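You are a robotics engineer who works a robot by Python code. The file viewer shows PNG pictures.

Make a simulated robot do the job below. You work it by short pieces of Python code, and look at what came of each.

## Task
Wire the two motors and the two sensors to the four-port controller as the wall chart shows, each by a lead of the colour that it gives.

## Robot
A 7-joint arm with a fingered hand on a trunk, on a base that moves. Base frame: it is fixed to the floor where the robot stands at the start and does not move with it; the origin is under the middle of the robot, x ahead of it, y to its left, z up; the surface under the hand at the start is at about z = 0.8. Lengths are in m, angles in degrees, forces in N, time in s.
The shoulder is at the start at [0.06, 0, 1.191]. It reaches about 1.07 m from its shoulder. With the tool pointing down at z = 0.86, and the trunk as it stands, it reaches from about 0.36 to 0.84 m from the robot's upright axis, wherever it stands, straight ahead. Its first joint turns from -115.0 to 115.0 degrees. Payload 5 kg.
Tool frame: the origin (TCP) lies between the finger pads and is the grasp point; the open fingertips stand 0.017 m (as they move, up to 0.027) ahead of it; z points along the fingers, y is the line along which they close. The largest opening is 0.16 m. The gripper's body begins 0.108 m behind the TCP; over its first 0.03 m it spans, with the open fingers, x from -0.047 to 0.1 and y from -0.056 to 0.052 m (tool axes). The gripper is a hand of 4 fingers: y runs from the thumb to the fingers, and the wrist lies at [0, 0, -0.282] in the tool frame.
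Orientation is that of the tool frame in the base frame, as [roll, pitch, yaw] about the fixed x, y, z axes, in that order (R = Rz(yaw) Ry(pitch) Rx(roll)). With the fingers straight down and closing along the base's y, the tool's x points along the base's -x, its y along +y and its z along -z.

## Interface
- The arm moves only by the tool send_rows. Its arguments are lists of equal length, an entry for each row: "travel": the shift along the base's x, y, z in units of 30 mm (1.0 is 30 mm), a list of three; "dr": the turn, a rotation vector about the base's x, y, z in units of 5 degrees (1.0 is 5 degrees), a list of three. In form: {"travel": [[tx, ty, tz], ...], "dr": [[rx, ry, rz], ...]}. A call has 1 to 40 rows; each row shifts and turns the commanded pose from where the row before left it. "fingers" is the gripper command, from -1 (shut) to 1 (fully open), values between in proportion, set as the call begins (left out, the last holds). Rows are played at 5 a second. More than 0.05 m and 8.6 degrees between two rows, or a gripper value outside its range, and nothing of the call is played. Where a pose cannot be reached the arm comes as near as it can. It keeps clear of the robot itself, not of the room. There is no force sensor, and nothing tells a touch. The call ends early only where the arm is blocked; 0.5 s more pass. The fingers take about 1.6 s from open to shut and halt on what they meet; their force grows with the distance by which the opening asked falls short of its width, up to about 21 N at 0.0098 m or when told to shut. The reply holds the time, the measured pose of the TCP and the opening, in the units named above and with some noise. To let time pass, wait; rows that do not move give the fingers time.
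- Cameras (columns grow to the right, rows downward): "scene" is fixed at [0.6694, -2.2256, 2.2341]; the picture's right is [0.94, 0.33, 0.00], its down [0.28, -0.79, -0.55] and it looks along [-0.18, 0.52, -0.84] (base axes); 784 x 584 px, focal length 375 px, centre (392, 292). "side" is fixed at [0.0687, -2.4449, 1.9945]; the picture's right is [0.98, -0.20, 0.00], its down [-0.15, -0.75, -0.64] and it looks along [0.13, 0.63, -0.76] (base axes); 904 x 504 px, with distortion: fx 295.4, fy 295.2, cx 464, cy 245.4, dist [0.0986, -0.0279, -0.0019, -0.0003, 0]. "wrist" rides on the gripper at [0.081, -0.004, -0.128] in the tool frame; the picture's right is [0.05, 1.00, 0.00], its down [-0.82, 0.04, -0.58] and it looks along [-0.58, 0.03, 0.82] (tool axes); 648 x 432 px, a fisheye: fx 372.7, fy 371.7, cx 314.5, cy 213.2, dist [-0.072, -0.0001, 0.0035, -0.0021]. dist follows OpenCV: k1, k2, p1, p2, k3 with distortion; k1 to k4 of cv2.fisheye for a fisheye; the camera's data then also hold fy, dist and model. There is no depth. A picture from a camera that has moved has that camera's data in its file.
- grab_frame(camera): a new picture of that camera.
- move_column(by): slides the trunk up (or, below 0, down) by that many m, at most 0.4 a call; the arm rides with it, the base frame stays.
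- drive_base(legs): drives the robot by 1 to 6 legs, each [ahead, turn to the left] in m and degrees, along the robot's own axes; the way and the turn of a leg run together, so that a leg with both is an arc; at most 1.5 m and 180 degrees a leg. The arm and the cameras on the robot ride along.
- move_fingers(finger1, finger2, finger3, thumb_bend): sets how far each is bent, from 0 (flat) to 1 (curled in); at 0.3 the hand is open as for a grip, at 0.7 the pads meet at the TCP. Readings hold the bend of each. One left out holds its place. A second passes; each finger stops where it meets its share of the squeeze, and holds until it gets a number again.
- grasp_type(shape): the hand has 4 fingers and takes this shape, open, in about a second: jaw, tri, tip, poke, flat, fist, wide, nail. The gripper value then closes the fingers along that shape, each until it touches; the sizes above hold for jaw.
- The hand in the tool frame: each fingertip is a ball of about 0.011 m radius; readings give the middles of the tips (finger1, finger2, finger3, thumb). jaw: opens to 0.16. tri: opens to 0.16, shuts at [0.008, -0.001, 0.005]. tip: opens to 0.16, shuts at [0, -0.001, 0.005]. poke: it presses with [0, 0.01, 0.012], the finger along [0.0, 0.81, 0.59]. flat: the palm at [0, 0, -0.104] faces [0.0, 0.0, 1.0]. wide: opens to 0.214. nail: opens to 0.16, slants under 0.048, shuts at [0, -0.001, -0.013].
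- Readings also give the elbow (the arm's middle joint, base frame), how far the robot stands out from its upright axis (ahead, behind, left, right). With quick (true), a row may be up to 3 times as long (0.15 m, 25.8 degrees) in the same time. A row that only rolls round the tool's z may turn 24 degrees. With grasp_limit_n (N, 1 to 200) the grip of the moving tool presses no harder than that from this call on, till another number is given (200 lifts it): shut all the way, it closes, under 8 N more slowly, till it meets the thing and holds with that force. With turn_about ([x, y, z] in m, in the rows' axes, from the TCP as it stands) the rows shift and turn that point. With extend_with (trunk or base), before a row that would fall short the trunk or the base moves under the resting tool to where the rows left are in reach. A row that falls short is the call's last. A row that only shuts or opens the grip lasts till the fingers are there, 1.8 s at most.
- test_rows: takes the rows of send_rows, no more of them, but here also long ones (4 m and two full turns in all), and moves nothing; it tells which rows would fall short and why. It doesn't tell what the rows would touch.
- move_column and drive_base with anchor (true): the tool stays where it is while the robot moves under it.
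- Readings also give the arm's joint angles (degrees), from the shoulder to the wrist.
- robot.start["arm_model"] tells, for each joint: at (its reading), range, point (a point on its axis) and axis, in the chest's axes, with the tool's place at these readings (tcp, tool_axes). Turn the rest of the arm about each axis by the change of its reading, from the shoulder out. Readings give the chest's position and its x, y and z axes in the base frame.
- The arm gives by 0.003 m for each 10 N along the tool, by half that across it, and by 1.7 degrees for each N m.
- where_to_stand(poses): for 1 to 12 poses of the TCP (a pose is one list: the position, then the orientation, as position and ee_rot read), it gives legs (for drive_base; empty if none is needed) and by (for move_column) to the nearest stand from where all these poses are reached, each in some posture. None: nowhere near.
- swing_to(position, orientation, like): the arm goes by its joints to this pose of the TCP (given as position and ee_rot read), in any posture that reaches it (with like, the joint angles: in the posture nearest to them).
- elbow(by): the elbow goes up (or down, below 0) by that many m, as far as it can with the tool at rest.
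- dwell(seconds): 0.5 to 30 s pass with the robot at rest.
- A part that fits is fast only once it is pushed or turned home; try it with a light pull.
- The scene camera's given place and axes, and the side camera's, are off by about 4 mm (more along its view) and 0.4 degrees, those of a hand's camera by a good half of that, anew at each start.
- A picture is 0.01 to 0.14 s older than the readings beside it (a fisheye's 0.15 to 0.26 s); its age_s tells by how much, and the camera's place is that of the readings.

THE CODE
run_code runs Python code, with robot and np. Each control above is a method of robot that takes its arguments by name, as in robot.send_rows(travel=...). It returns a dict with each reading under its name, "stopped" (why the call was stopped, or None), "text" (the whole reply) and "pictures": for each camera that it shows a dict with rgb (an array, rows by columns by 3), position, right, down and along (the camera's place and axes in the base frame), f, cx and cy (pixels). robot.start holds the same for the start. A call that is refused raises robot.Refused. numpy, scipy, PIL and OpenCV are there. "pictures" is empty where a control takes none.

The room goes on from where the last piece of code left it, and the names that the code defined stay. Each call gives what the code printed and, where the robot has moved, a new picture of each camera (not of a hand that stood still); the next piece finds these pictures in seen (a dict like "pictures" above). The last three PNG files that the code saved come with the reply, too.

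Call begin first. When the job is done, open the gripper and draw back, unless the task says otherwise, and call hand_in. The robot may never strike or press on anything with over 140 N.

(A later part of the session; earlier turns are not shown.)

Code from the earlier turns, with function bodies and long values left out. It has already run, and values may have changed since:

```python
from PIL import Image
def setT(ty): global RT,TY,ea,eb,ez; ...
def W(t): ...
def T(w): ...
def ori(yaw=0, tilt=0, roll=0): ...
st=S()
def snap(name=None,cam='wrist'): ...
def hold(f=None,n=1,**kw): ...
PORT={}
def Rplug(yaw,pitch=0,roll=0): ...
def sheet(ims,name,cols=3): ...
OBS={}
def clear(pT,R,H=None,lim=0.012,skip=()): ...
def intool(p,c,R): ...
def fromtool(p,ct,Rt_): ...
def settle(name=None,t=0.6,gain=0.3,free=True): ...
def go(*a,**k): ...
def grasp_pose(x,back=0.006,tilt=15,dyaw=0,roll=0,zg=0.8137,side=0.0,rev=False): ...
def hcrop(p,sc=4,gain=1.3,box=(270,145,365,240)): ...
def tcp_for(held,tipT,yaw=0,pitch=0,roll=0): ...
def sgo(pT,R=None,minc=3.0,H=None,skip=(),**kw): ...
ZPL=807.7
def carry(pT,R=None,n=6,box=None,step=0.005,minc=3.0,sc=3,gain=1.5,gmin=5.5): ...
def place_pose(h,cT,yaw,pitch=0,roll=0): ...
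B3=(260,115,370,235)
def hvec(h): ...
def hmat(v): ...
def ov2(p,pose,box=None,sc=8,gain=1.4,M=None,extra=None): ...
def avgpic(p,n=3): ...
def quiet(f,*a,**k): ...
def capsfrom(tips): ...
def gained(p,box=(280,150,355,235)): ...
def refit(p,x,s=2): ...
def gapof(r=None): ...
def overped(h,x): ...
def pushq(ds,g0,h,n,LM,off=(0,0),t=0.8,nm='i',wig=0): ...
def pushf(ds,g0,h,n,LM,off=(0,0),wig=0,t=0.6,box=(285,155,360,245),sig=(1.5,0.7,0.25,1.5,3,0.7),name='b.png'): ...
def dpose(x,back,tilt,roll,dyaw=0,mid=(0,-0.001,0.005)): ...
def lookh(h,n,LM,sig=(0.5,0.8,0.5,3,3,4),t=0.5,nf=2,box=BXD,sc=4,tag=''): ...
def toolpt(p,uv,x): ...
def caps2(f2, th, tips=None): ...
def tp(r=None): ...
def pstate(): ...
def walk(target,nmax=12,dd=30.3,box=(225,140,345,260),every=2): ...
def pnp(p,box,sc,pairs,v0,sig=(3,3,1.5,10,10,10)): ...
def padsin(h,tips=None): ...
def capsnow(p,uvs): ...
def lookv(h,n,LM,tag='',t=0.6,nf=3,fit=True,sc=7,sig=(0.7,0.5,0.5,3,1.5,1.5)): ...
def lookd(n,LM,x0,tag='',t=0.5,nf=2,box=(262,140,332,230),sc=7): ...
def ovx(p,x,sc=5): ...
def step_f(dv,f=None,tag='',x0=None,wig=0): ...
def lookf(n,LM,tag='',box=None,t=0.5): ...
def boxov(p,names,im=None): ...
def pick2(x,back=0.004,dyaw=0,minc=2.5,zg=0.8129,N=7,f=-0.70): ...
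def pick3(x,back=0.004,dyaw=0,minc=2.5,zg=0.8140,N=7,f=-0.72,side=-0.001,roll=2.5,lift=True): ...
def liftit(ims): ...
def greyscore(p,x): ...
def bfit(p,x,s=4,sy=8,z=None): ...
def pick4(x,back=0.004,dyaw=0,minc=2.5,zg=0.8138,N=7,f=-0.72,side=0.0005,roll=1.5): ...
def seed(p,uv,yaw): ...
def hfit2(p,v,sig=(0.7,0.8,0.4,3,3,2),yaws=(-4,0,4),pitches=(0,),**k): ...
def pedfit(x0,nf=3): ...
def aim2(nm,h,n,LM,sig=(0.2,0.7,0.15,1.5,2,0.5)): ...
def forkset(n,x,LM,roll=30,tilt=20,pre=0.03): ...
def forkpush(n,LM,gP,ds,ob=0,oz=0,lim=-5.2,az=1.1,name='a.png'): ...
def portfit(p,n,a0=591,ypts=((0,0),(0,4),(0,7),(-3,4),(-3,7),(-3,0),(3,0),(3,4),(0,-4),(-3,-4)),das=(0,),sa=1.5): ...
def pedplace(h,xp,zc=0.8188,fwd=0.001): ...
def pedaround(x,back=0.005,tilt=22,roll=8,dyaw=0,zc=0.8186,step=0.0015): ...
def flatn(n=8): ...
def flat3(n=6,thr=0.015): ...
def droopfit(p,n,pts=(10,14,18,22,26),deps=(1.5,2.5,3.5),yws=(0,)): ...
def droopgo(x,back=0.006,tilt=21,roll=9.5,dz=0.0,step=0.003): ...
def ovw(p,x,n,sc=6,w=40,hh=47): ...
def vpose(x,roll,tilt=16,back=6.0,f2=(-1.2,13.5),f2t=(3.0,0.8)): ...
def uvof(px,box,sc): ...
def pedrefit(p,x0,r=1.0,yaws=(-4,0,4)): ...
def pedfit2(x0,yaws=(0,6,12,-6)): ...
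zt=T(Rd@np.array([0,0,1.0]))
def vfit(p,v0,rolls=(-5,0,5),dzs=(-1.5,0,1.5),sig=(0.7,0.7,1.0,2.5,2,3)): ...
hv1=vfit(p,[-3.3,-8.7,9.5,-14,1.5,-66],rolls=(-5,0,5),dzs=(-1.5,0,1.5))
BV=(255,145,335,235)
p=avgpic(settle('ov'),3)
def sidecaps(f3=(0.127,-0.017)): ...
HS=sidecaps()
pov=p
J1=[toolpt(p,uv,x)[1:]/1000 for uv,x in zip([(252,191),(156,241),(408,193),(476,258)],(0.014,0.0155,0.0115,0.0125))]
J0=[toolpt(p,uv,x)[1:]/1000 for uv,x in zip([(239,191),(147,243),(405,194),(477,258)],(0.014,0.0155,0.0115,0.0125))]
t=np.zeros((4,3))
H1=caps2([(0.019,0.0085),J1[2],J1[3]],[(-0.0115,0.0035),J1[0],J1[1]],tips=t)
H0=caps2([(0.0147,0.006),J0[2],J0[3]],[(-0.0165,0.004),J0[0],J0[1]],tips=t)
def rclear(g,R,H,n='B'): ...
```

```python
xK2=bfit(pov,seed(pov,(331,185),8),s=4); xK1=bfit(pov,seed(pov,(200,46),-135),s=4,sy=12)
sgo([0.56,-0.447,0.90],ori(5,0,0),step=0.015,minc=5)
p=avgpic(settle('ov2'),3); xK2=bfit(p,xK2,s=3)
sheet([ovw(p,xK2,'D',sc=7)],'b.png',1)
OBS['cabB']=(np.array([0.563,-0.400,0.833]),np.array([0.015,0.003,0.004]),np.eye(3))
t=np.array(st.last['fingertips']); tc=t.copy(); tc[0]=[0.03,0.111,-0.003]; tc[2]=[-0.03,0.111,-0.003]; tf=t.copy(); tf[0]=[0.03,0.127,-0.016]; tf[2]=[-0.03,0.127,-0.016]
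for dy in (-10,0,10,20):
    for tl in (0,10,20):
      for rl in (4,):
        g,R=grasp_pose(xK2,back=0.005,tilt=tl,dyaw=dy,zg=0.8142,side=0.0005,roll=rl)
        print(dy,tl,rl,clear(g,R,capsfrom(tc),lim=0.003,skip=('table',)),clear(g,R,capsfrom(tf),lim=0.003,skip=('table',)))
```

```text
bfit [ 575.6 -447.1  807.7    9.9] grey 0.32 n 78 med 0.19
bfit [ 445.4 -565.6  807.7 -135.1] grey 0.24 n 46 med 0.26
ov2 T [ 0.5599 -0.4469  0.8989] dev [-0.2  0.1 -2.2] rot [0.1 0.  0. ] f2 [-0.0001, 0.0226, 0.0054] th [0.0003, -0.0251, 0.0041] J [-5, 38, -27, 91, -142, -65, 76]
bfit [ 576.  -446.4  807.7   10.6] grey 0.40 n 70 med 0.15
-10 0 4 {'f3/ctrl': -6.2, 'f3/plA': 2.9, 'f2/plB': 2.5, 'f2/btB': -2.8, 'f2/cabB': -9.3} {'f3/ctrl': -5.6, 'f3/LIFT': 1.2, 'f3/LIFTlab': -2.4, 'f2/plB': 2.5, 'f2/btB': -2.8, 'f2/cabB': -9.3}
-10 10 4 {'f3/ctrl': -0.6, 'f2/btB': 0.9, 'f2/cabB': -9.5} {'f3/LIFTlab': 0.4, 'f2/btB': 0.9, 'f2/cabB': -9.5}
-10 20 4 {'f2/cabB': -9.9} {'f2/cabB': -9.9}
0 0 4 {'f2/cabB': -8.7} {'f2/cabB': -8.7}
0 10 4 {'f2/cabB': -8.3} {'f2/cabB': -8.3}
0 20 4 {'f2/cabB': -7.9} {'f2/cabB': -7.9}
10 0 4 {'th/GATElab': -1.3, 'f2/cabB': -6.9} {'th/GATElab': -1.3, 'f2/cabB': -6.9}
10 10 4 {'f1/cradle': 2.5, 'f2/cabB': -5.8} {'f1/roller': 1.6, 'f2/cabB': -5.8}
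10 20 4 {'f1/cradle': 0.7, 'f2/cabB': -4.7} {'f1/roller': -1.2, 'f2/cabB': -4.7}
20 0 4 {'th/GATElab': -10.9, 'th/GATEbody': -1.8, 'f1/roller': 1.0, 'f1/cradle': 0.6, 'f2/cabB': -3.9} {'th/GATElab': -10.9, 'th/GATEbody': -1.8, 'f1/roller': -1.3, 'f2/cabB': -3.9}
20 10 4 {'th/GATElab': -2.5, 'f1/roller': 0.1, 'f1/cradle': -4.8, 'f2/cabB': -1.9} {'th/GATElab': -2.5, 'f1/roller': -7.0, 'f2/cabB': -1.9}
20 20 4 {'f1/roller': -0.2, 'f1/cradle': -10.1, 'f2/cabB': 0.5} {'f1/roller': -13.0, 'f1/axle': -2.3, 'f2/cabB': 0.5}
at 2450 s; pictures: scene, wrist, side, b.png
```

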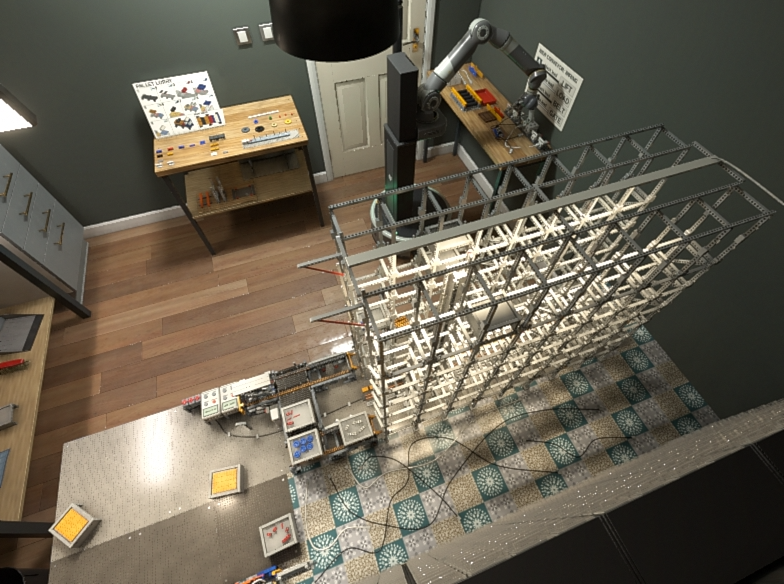

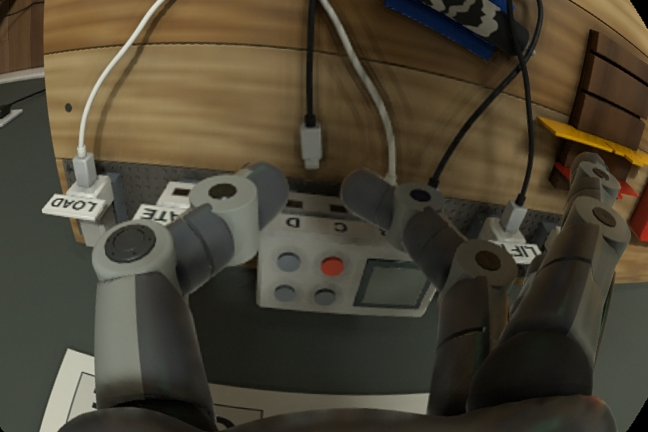

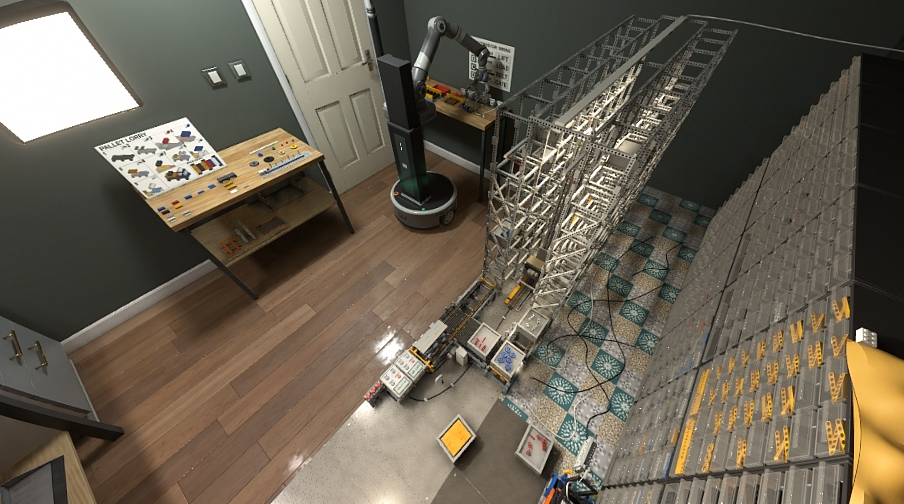

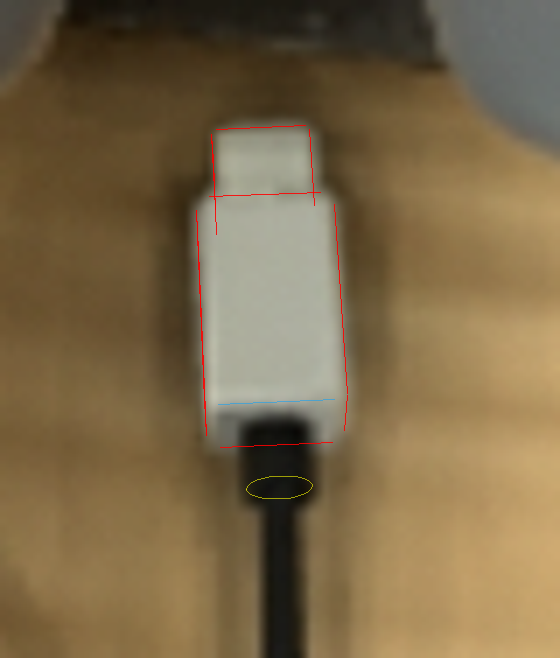

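```python
del OBS['cabB']
h=pick4(xK2,back=0.0045,dyaw=2,roll=3,minc=1.0,f=-0.74)
print(None if h is None else np.round(hvec(h),1))
```

```text
clear {'th/GATElab': 7.4, 'f2/btB': 7.5}
bfit [ 575.3 -447.9  807.7    9.4] grey 0.38 n 53 med 0.20
clear {'th/GATElab': 7.3, 'f2/btB': 6.0, 'th/table': 2.4, 'f2/table': 5.0}
bfit [ 575.8 -446.9  807.7    9.5] grey 0.42 n 51 med 0.23
clear {'f2/table': 0.7, 'th/table': -1.9, 'f2/btB': 4.8, 'th/GATElab': 7.7}
dn T [ 0.5709 -0.4477  0.819 ] dev [-1.5  0.2  1.1] rot [-0.2  0.  -0.1] f2 [-0.0001, 0.021, 0.0059] th [0.0005, -0.023, 0.0035] J [0, 46, -22, 89, -140, -59, 64]
bfit [ 575.4 -446.8  807.7    9.4] grey 0.43 n 54 med 0.26
before [-4.7 -0.5 11.3  0.1 -2.  -2.8]
w 0.0094 bend [0.11, 0.69, 0.12, 0.67] tips [[0.03, 0.1145, -0.0059], [-0.0007, 0.0139, 0.0056], [-0.0295, 0.113, -0.0042], [-0.0003, -0.017, 0.0036]] None
w 0.1316 bend [0.02, 0.69, 0.1, 0.67] tips [[0.0301, 0.1256, -0.0146], [-0.0007, 0.0139, 0.0056], [-0.0303, 0.1139, -0.0054], [-0.0003, -0.017, 0.0036]] None
gap 6.9
clear {'f2/table': 4.6, 'th/table': 3.0, 'f2/btB': 7.4}
gaps [np.float64(6.9)] [-0.0007  0.0139  0.0056] [-0.0003 -0.017   0.0036]
hand xyz,pitch,yaw,roll [-3.83 -0.97 11.11  0.68 -1.66 -2.25] sd [0.24 0.05 0.36 0.52 0.23 1.07] n 35 med 0.14
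[-3.8 -1.  11.1  0.7 -1.7 -2.3]
at 2468 s; pictures: scene, wrist, side, a.png
```

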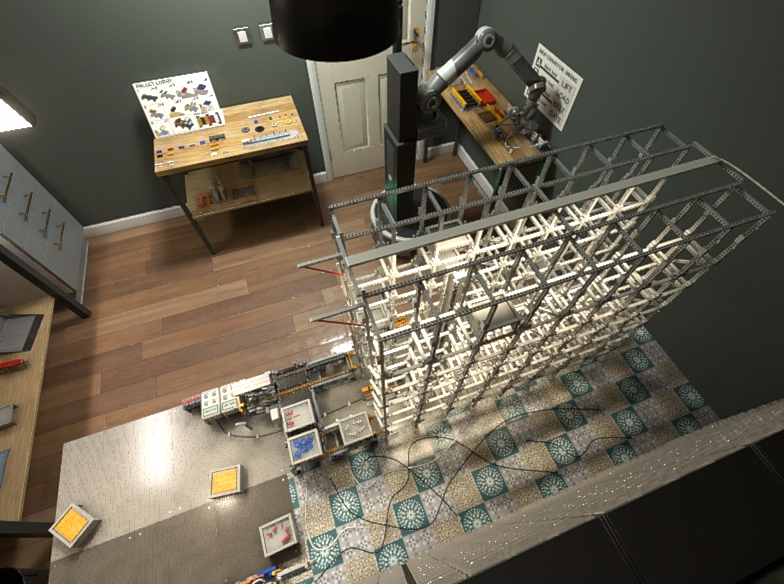

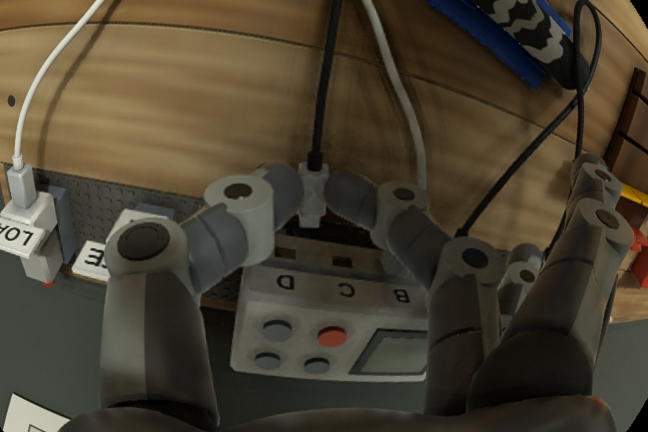

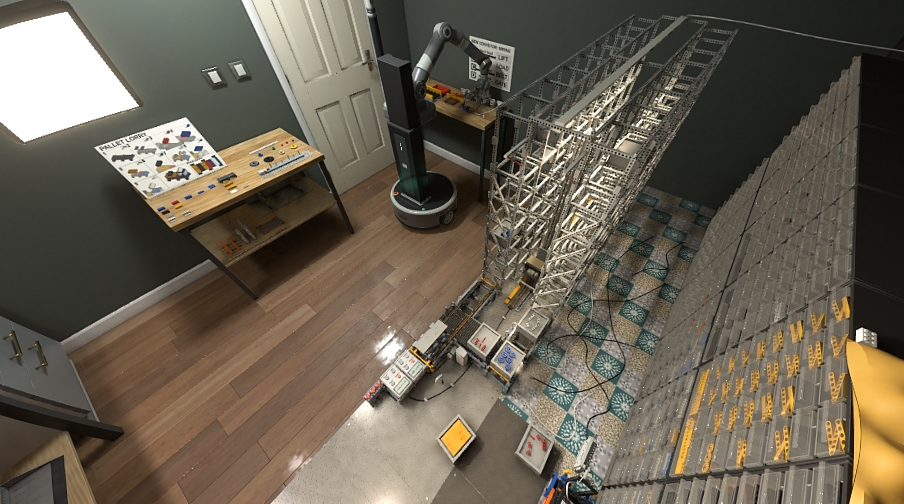

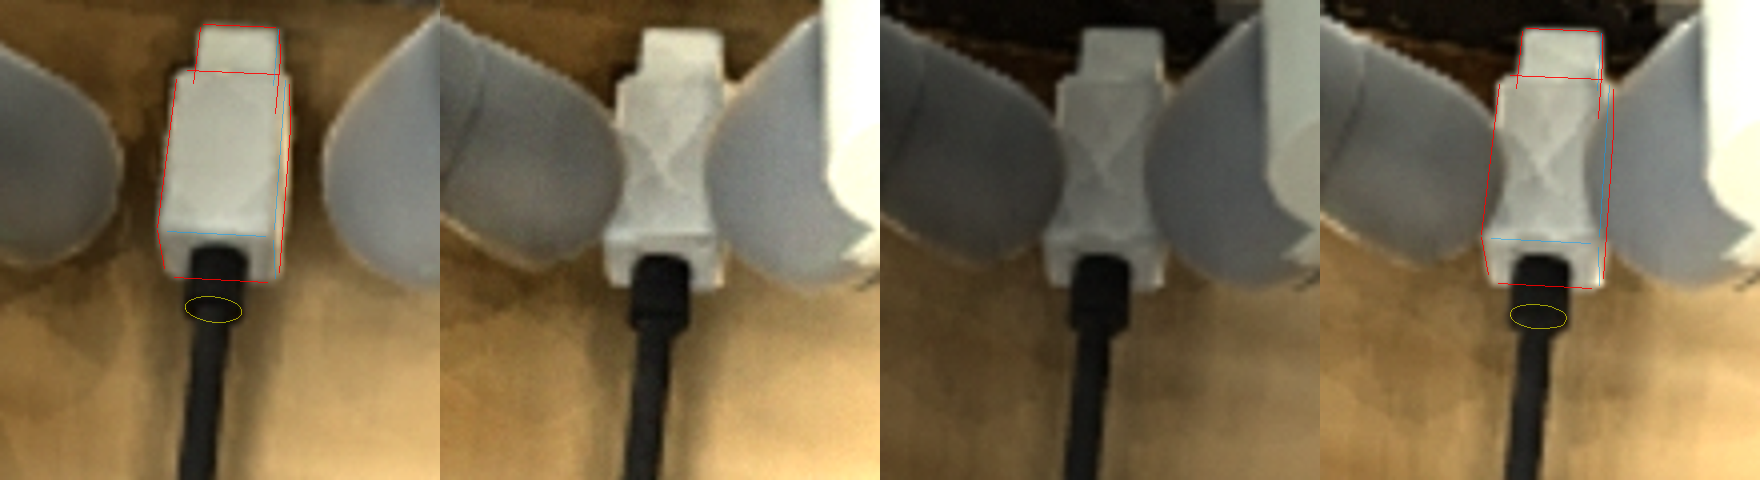

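```python
def pick5(x,back=0.004,dyaw=0,tilt=16,minc=1.5,zg=0.8138,N=7,f=-0.74,side=0.0005,roll=3,hs=(0.014,0.004)):
    hold(f,3,grasp_limit_n=200); ims=[]
    for hgt in hs:
        g,R=grasp_pose(x,back=back,tilt=tilt,dyaw=dyaw,zg=zg,side=side,roll=roll)
        sgo(g+[0,0,hgt],R,step=0.015 if hgt>0.01 else 0.004,astep=5,minc=minc if hgt>0.01 else -2.5); p=avgpic(quiet(settle,'d1',gain=0.3 if hgt>0.01 else 0),2); e=T(p['meas']-st.p)
        x=bfit(p,x,s=3 if hgt>0.01 else 2,sy=4)
    g,R=grasp_pose(x,back=back,tilt=tilt,dyaw=dyaw,zg=zg,side=side,roll=roll)
    sgo(g-np.clip(e*0.5,-0.001,0.001),R,step=0.002,minc=-3); p=avgpic(quiet(settle,'dn',gain=0),2); x=bfit(p,x,s=1,sy=0)
    h0=intool(p,W(x[:3]/1000),Rplug(*x[3:])); print('before',np.round(hvec(h0),1),*padsin(h0)); ims=[ov2(gained(p),fromtool(p,*h0),box=B3,sc=4,gain=1.0)]
    hold(-0.96,1,grasp_limit_n=N); st.last=robot.move_fingers(finger1=0,finger3=0); print('gap',gapof()); ims.append(hcrop(gained(snap()),4,1.0,B3))
    if gapof()<6: sheet(ims,'a.png',4); return None
    go(T(st.p)+[0,0,0.004],step=0.001); ims+=carry(T(st.p)+[0,0,0.02],n=1,box=B3,sc=4,gain=1.5,minc=-3.5)
    if not carry.ok: sheet(ims,'a.png',4); return None
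    hold(None,1,grasp_limit_n=13); quiet(flat3,3); st.last=robot.move_fingers(finger1=0)
    p=avgpic(quiet(settle,'g1'),3); v=hvec(h0); h=hfit2(p,[v[0]+0.3,0,v[2],v[3],v[4]*0.5,v[5]],yaws=(-2,0,2),pitches=(0,3))
    ims.append(ov2(gained(p),fromtool(p,*h),box=B3,sc=4,gain=1.0)); sheet(ims,'a.png',4); return h
g,R=place_pose(h,[0.562,-0.468,0.8077+0.02],6); carry(g,R,n=1,box=B3,minc=1)
g,R=place_pose(h,[0.562,-0.468,0.8077+0.001],6); carry(g,R,n=1,box=B3,minc=-2.5,step=0.003)
hold(-0.74,3,grasp_limit_n=200); go(T(st.p)+[0,0,0.016],step=0.004)
p=avgpic(quiet(settle,'d'),2); xK2=bfit(p,[562,-468,ZPL,6,0,0],s=4,sy=8)
t=np.array(st.last['fingertips']); tc=t.copy(); tc[0]=[0.03,0.111,-0.003]; tc[2]=[-0.03,0.111,-0.003]
for dy in (0,5):
    g,R=grasp_pose(xK2,back=0.004,tilt=16,dyaw=dy,zg=0.8138,side=0.0005,roll=3.5); print(dy,clear(g,R,capsfrom(tc),lim=0.006))
```

```text
clear {'f3/plA': 6.2, 'f3/btA': 7.1}
gaps [np.float64(6.9)] [-0.0007  0.0139  0.0056] [-0.0003 -0.017   0.0036]
clear {'f3/plA': -1.4, 'f3/btA': -3.9, 'th/table': 0.6, 'f2/table': 1.8}
Traceback (most recent call last):
  File "code391", line 18, in <module>
    g,R=place_pose(h,[0.562,-0.468,0.8077+0.001],6); carry(g,R,n=1,box=B3,minc=-2.5,step=0.003)
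                                                     ~~~~~^^^^^^^^^^^^^^^^^^^^^^^^^^^^^^^^^^^^^
  File "code64", line 5, in carry
    if c and min(c.values())<minc: raise RuntimeError('too close')
                                   ^^^^^^^^^^^^^^^^^^^^^^^^^^^^^^^
RuntimeError: too close
at 2469 s; pictures: scene, wrist, side
```

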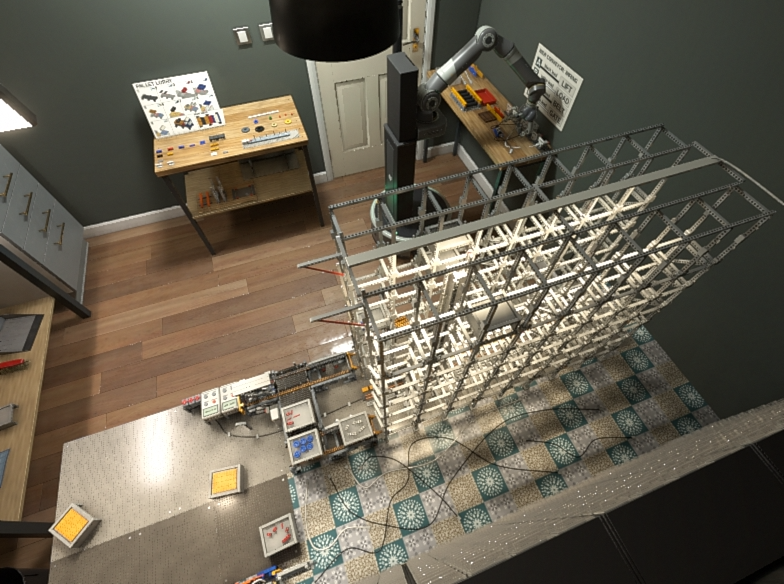

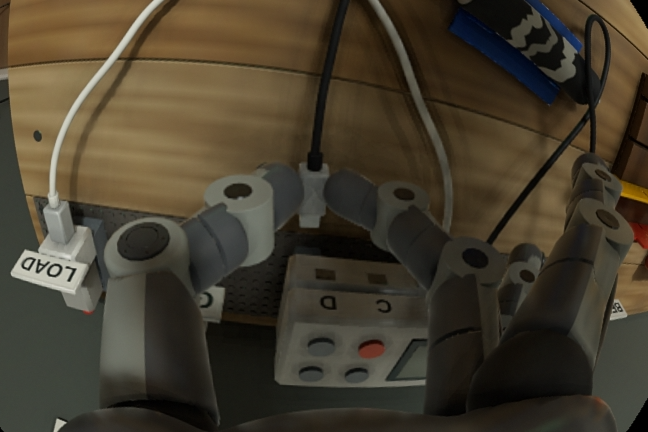

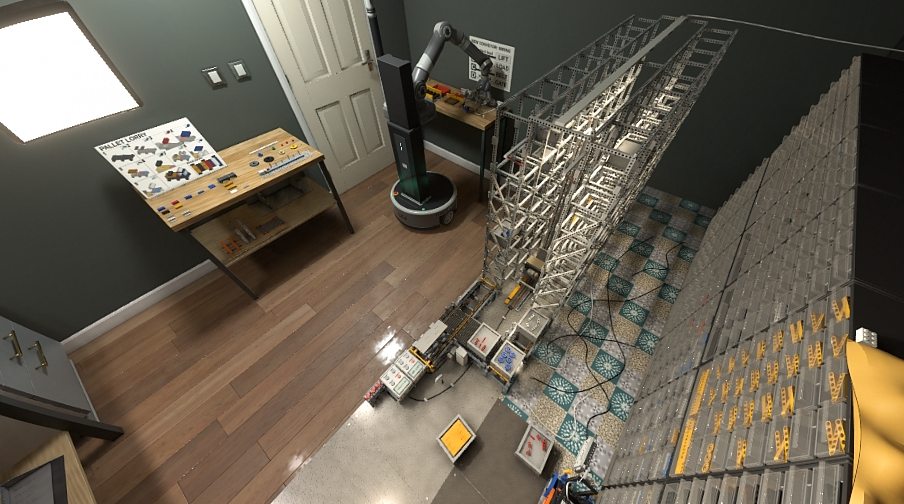

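```python
t=np.array(st.last['fingertips']); tc=t.copy(); tc[0]=[0.03,0.111,-0.003]; tc[2]=[-0.03,0.111,-0.003]; tf=t.copy(); tf[0]=[0.03,0.127,-0.016]; tf[2]=[-0.03,0.127,-0.016]
xs=[551,-468,ZPL,5,0,0]
g,R=grasp_pose(xs,back=0.004,tilt=16,zg=0.8138,side=0.0005,roll=3.5); print(clear(g,R,capsfrom(tc),lim=0.008),clear(g,R,capsfrom(tf),lim=0.008))
g,R=place_pose(h,[0.551,-0.468,0.8077+0.012],5); carry(g,R,n=1,box=B3,minc=1)
g,R=place_pose(h,[0.551,-0.468,0.8077+0.001],5); carry(g,R,n=1,box=B3,minc=-1,step=0.003)
hold(-0.74,3,grasp_limit_n=200); go(T(st.p)+[0,0,0.016],step=0.004)
p=avgpic(quiet(settle,'d'),2); xK2=bfit(p,xs,s=4,sy=8)
h=pick5(xK2,back=0.004,tilt=16,roll=3.5)
```

```text
{'f2/table': 1.1, 'f1/table': 6.5, 'th/table': -0.9, 'f1/cradle': 5.6, 'f3/btA': 5.8} {'f2/table': 1.1, 'th/table': -0.9, 'f1/roller': 7.6, 'f1/cradle': 6.2}
clear {'f3/plA': 6.2, 'f3/btA': 6.6}
gaps [np.float64(6.9)] [-0.0007  0.0139  0.0056] [-0.0003 -0.017   0.0036]
clear {'f3/btA': 3.0, 'f2/table': 1.8, 'th/table': 0.6, 'f3/plA': 7.6}
gaps [np.float64(6.9)] [-0.0007  0.0139  0.0056] [-0.0003 -0.017   0.0036]
bfit [ 551.6 -468.4  807.7    3.5] grey 0.38 n 53 med 0.23
bfit [ 550.6 -468.1  807.7    3.3] grey 0.36 n 53 med 0.22
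clear {'th/table': 2.9, 'f2/table': 4.6}
bfit [ 551.  -468.6  807.7    2.7] grey 0.39 n 44 med 0.25
clear {'f2/table': 0.9, 'th/table': -0.8}
bfit [ 550.5 -468.2  807.7    3.2] grey 0.37 n 46 med 0.41
before [ -1.2  -0.8  13.3 -16.2   0.5  -3.4] [-3.  21.8  7.3] [ -3.7 -23.1   7.4]
gap 1.2
at 2483 s; pictures: scene, wrist, side, a.png
```

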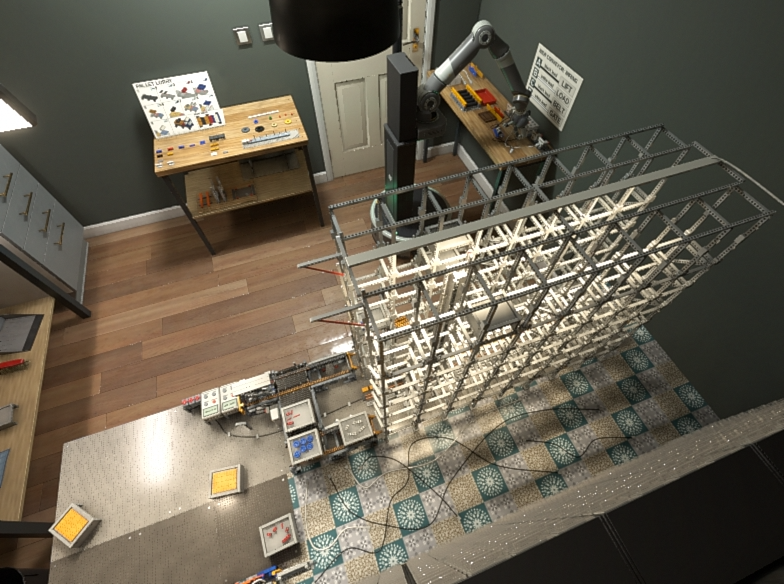

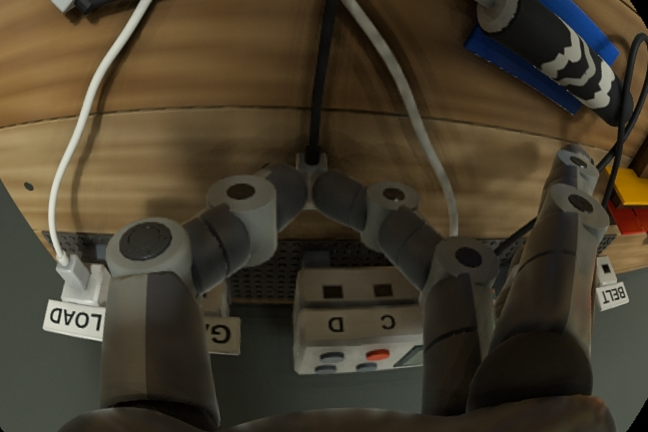

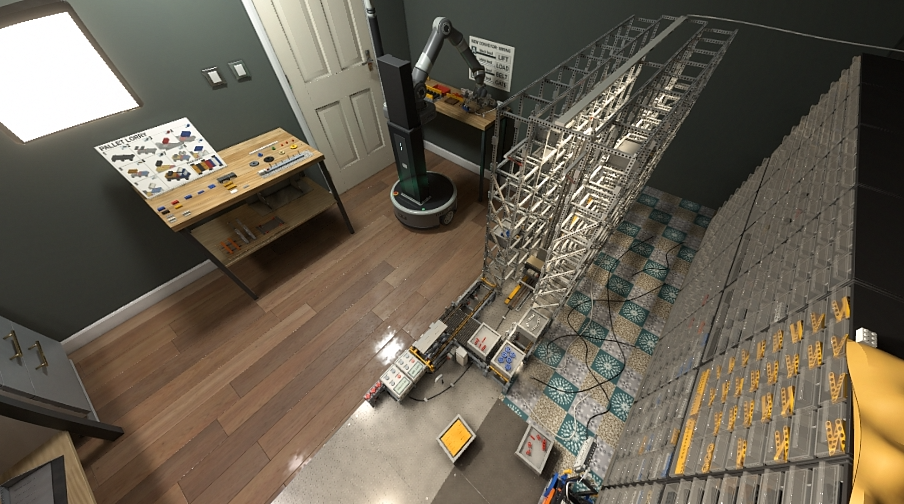

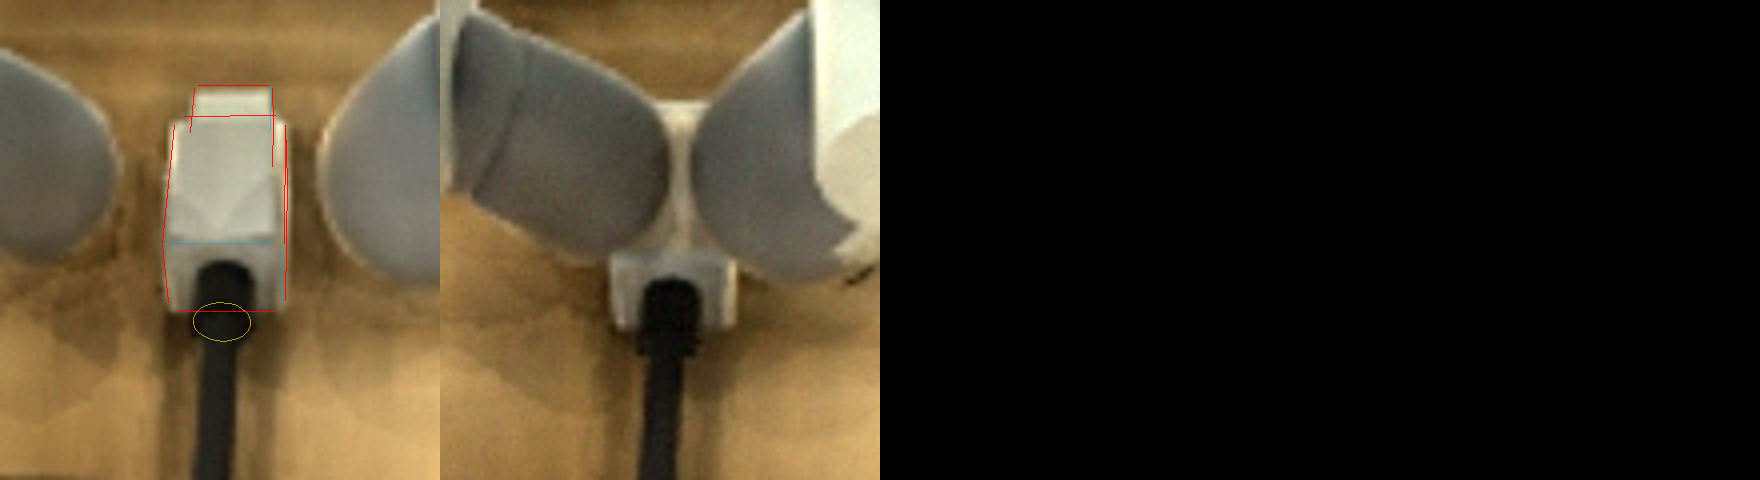

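```python
def pick6(x,back=0.004,dyaw=0,tilt=16,minc=1.5,zg=0.8135,N=7,f=-0.74,side=0.0005,roll=2,hs=(0.014,0.004),zt=5.8):
    hold(f,3,grasp_limit_n=200); ims=[]
    for hgt in hs:
        g,R=grasp_pose(x,back=back,tilt=tilt,dyaw=dyaw,zg=zg,side=side,roll=roll)
        sgo(g+[0,0,hgt],R,step=0.015 if hgt>0.01 else 0.004,astep=5,minc=minc if hgt>0.01 else -2.5); p=avgpic(quiet(settle,'d1',gain=0.3 if hgt>0.01 else 0),2); e=T(p['meas']-st.p)
        x=bfit(p,x,s=3 if hgt>0.01 else 2,sy=4)
    g,R=grasp_pose(x,back=back,tilt=tilt,dyaw=dyaw,zg=zg,side=side,roll=roll)
    sgo(g-np.clip(e*0.5,-0.001,0.001),R,step=0.002,minc=-3)
    for k in range(2):
        p=avgpic(quiet(settle,'dn',gain=0,free=False),2); x=bfit(p,x,s=1,sy=0)
        h0=intool(p,W(x[:3]/1000),Rplug(*x[3:])); pd=padsin(h0); zm=(pd[0][2]+pd[1][2])/2; print('before',np.round(hvec(h0),1),*pd,'dev',np.round(p['dev'],1))
        if zm<zt+0.5 or k==1: break
        go(T(st.p)+[0,0,-min(zm-zt,1.2)/1000],step=0.001)
    ims=[ov2(gained(p),fromtool(p,*h0),box=B3,sc=4,gain=1.0)]
    hold(-0.96,1,grasp_limit_n=N); st.last=robot.move_fingers(finger1=0,finger3=0); print('gap',gapof()); ims.append(hcrop(gained(snap()),4,1.0,B3))
    if gapof()<6: sheet(ims,'a.png',4); return None
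    go(T(st.p)+[0,0,0.004],step=0.001); ims+=carry(T(st.p)+[0,0,0.02],n=1,box=B3,sc=4,gain=1.5,minc=-3.5)
    if not carry.ok: sheet(ims,'a.png',4); return None
    hold(None,1,grasp_limit_n=13); quiet(flat3,3); st.last=robot.move_fingers(finger1=0)
    p=avgpic(quiet(settle,'g1'),3); v=hvec(h0); h=hfit2(p,[v[0]+0.3,0,v[2],v[3],v[4]*0.5,v[5]],yaws=(-2,0,2),pitches=(0,3))
    ims.append(ov2(gained(p),fromtool(p,*h),box=B3,sc=4,gain=1.0)); sheet(ims,'a.png',4); return h
hold(-0.74,3,grasp_limit_n=200); go(T(st.p)+[0,0,0.012],step=0.004)
p=avgpic(quiet(settle,'d'),2); xK2=bfit(p,xK2,s=4,sy=8)
h=pick6(xK2,back=0.0045,tilt=15,roll=2)
```

```text
bfit [ 551.3 -468.5  807.7    2.2] grey 0.35 n 54 med 0.47
bfit [ 551.2 -468.8  807.7    3.2] grey 0.38 n 61 med 0.30
clear {'th/table': 2.2, 'f2/table': 4.1}
bfit [ 550.7 -468.7  807.7    3.3] grey 0.41 n 53 med 0.21
clear {'f2/table': -0.0, 'th/table': -2.0, 'f1/cradle': 5.8}
bfit [ 551.4 -468.8  807.7    1.6] grey 0.43 n 45 med 0.28
before [ -2.7   0.4  14.4 -14.9  -1.4  -1.7] [-5.  20.4  7.9] [ -4.4 -23.1   9. ] dev [-0.4 -0.7  2.7]
bfit [ 550.8 -469.   807.7    2.6] grey 0.41 n 53 med 0.18
before [ -2.1  -0.2  14.3 -14.9  -0.3  -1.6] [-4. 21.  8.] [ -4.4 -23.1   8.8] dev [-0.5 -0.3  4. ]
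gap 6.1
clear {'f2/table': 3.3, 'th/table': 1.6, 'f1/cradle': 7.5, 'f3/btA': 5.1}
LOST?
gaps [np.float64(-2.1)] [-0.0001  0.0037  0.0032] [ 0.0002 -0.0182  0.0053]
at 2498 s; pictures: scene, wrist, side, a.png
```

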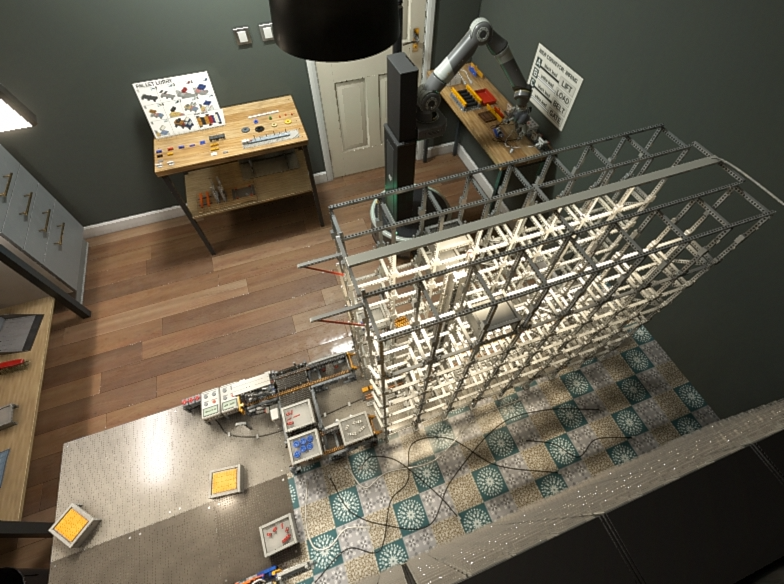

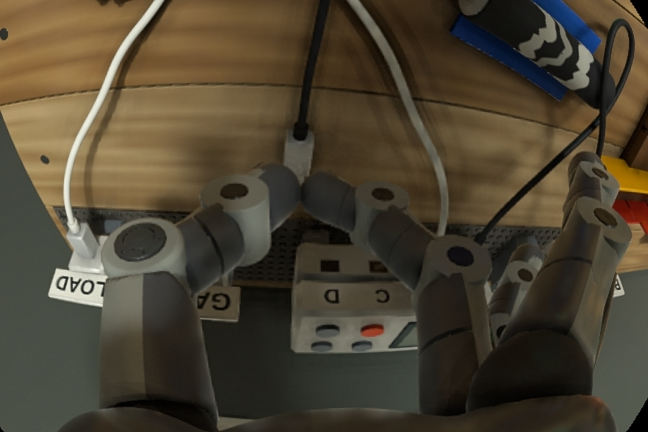

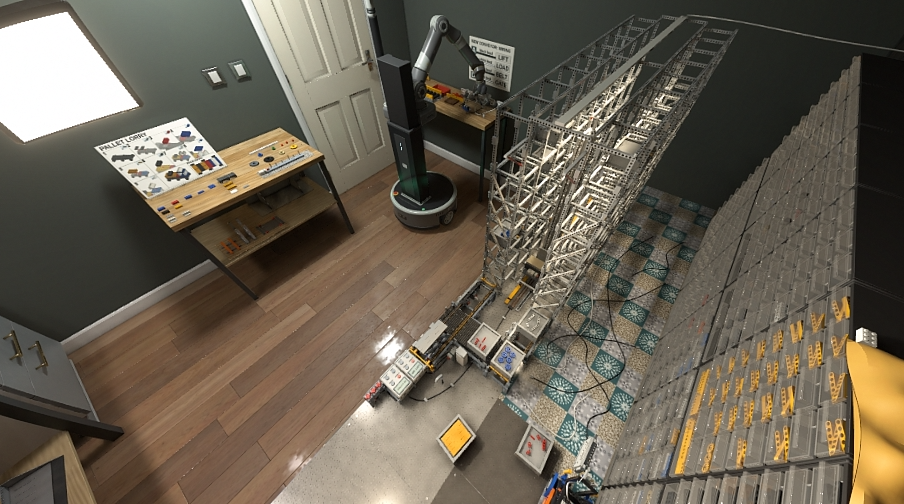

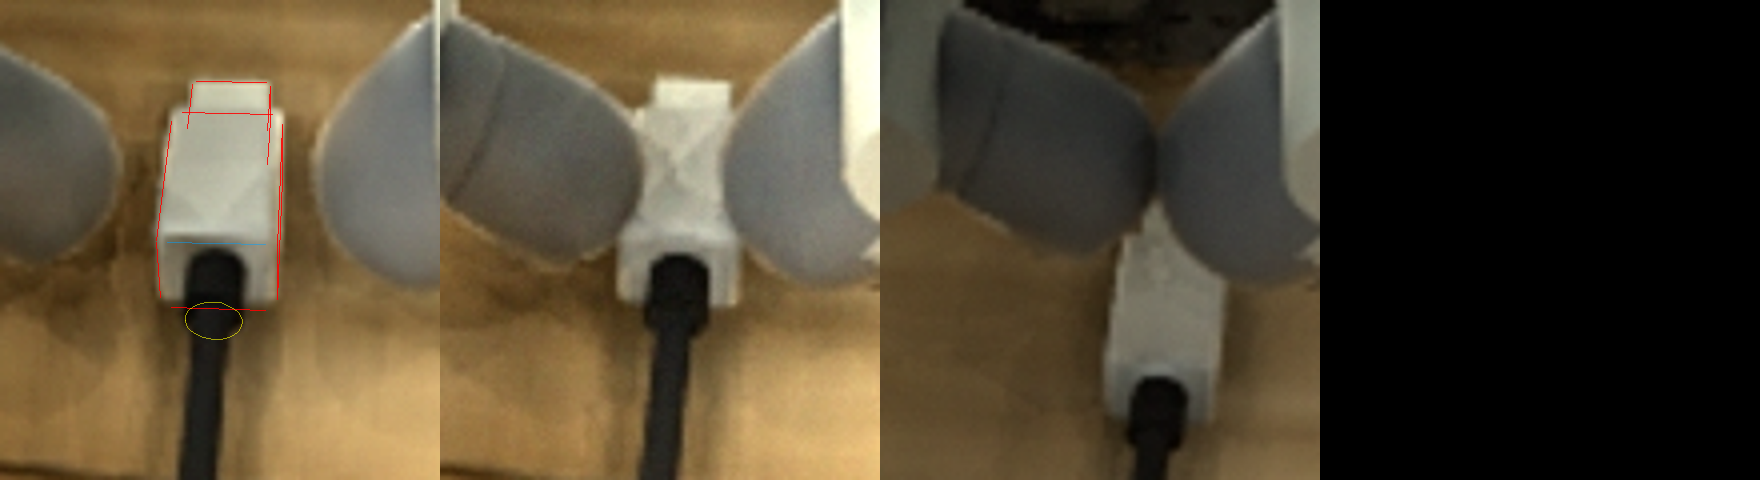

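```python
hold(-0.74,3,grasp_limit_n=200)
sgo(T(st.p)+[0,0,0.015],ori(8,0,2),step=0.005,minc=1)
p=avgpic(quiet(settle,'d'),2); xK2=bfit(p,[550,-474,ZPL,2,0,0],s=5,sy=8)
t=np.array(st.last['fingertips']); tc=t.copy(); tc[0]=[0.03,0.111,-0.003]; tc[2]=[-0.03,0.111,-0.003]; tf=t.copy(); tf[0]=[0.03,0.127,-0.016]; tf[2]=[-0.03,0.127,-0.016]
for dy in (4,7,10):
    g,R=grasp_pose(xK2,back=0.0045,tilt=0,dyaw=dy,zg=0.8138,side=0.0005,roll=3); print(dy,clear(g,R,capsfrom(tc),lim=0.006),clear(g,R,capsfrom(tf),lim=0.006))
hS=hmat([-4.2,-1,11.1,0,-4,-3])
for n in ('D','C'):
  for yw,pt,rl in ((6,0,4),(8,8,4),(10,8,5)):
    g,R=tcp_for(hS,PORT[n]+[0.003,0,0],yaw=yw,pitch=pt,roll=rl); print(n,yw,pt,rl,clear(g,R,H0,lim=0.006))
sheet([ovw(p,xK2,'D',sc=6)],'b.png',1)
```

```text
bfit [ 551.8 -475.4  807.7   -1.1] grey 0.30 n 48 med 0.23
4 {'f2/table': 1.3, 'th/table': -1.0, 'f3/plA': 0.6, 'f3/btA': -5.3} {'f2/table': 1.3, 'th/table': -1.0, 'f3/plA': 5.4, 'f3/btA': 5.0}
7 {'f2/table': 1.3, 'th/table': -1.0, 'f3/plA': 5.9, 'f3/btA': 0.1} {'f2/table': 1.3, 'th/table': -1.0}
10 {'f2/table': 1.3, 'th/table': -1.0, 'f1/cradle': 5.4, 'f3/btA': 5.5} {'f2/table': 1.3, 'th/table': -1.0}
D 6 0 4 {'th/ctrl': 4.7, 'f3/LIFTlab': 4.3, 'th/GATElab': 1.1}
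D 8 8 4 {'th/ctrl': 5.0, 'th/GATElab': 4.5}
D 10 8 5 {'th/ctrl': 4.3, 'th/GATElab': 2.4}
C 6 0 4 {'th/ctrl': 1.3, 'f3/LIFTlab': 2.2, 'f2/plB': -2.4, 'f2/btB': 1.8}
C 8 8 4 {'th/ctrl': 4.3, 'f2/plB': -2.7, 'f2/btB': 0.5}
C 10 8 5 {'th/ctrl': 2.5, 'f2/plB': -1.4, 'f2/btB': 1.8}
at 2501 s; pictures: scene, wrist, side, b.png
```

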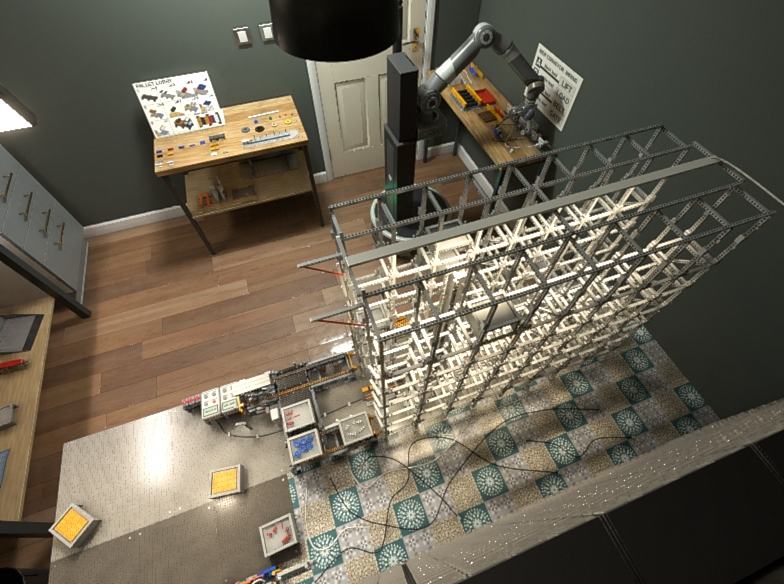

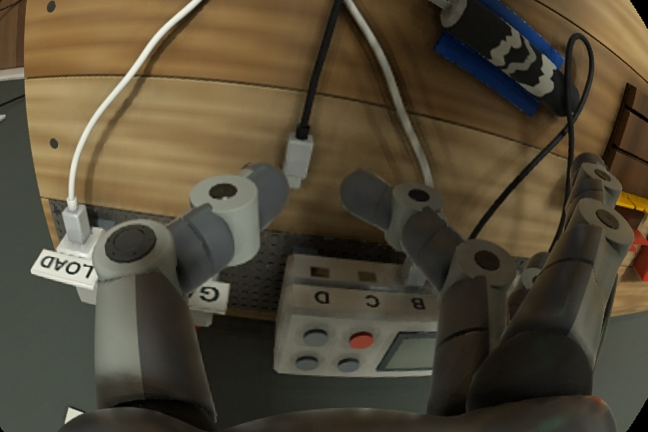

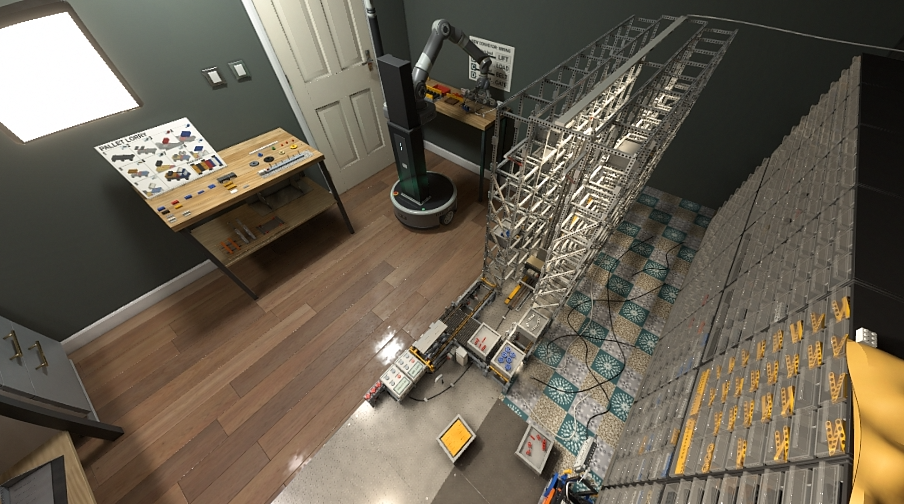

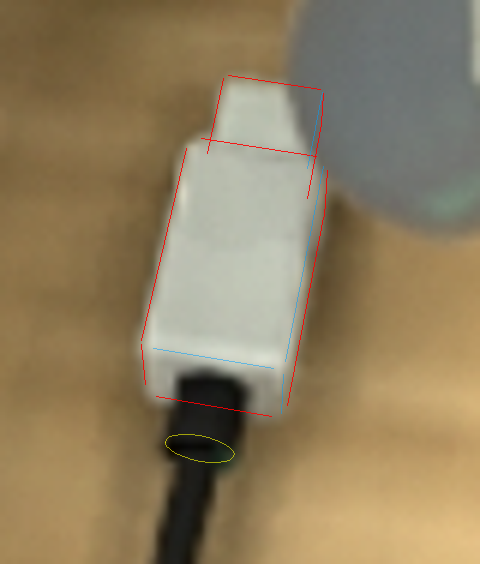

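```python
h=pick6(xK2,back=0.0048,tilt=0,dyaw=9,roll=2.5,zg=0.8138,zt=6.0)
if h is not None:
  for yw,pt,rl in ((2,6,3),(4,6,3),(4,9,4),(6,9,4)):
    g,R=tcp_for(h,PORT['D']+[0.003,0,0],yaw=yw,pitch=pt,roll=rl); print(yw,pt,rl,clear(g,R,H0,lim=0.007))
```

```text
bfit [ 551.5 -475.1  807.7   -1.3] grey 0.38 n 51 med 0.31
clear {'f2/table': 5.1, 'th/table': 3.2}
bfit [ 551.  -475.5  807.7   -1.2] grey 0.38 n 53 med 0.32
clear {'f2/table': 1.5, 'th/table': -0.4}
bfit [ 551.1 -475.5  807.7   -1.8] grey 0.36 n 51 med 0.25
before [-4.9 -1.8 12.4  0.4 -9.7 -2.4] [-7.8 21.5  7.7] [ -0.4 -22.3   7.9] dev [0.1 0.1 0.9]
bfit [ 550.9 -475.5  807.7   -1.1] grey 0.37 n 54 med 0.33
before [-4.8 -1.2 11.9  0.4 -8.9 -2.4] [-7.3 21.1  7.2] [ -1.6 -21.3   7.7] dev [ 0.1 -0.4  1.7]
gap 6.7
clear {'f2/table': 3.4, 'th/table': 2.4}
gaps [np.float64(8.8)] [-0.0004  0.0142  0.0062] [-0.0003 -0.0186  0.0038]
h [-4.4 -1.8 11.7 -0.2 -5.7 -3.9] n 37 med 0.15 pads [-5.5 15.1  6.5] [ -2.4 -17.6   6.7]
2 6 3 {'th/ctrl': 6.8, 'f3/LIFTlab': 3.5}
4 6 3 {'th/ctrl': 6.2, 'th/GATElab': 6.2}
4 9 4 {'th/ctrl': 6.3}
6 9 4 {'th/ctrl': 5.7, 'th/GATElab': 6.1}
at 2517 s; pictures: scene, wrist, side, a.png
```

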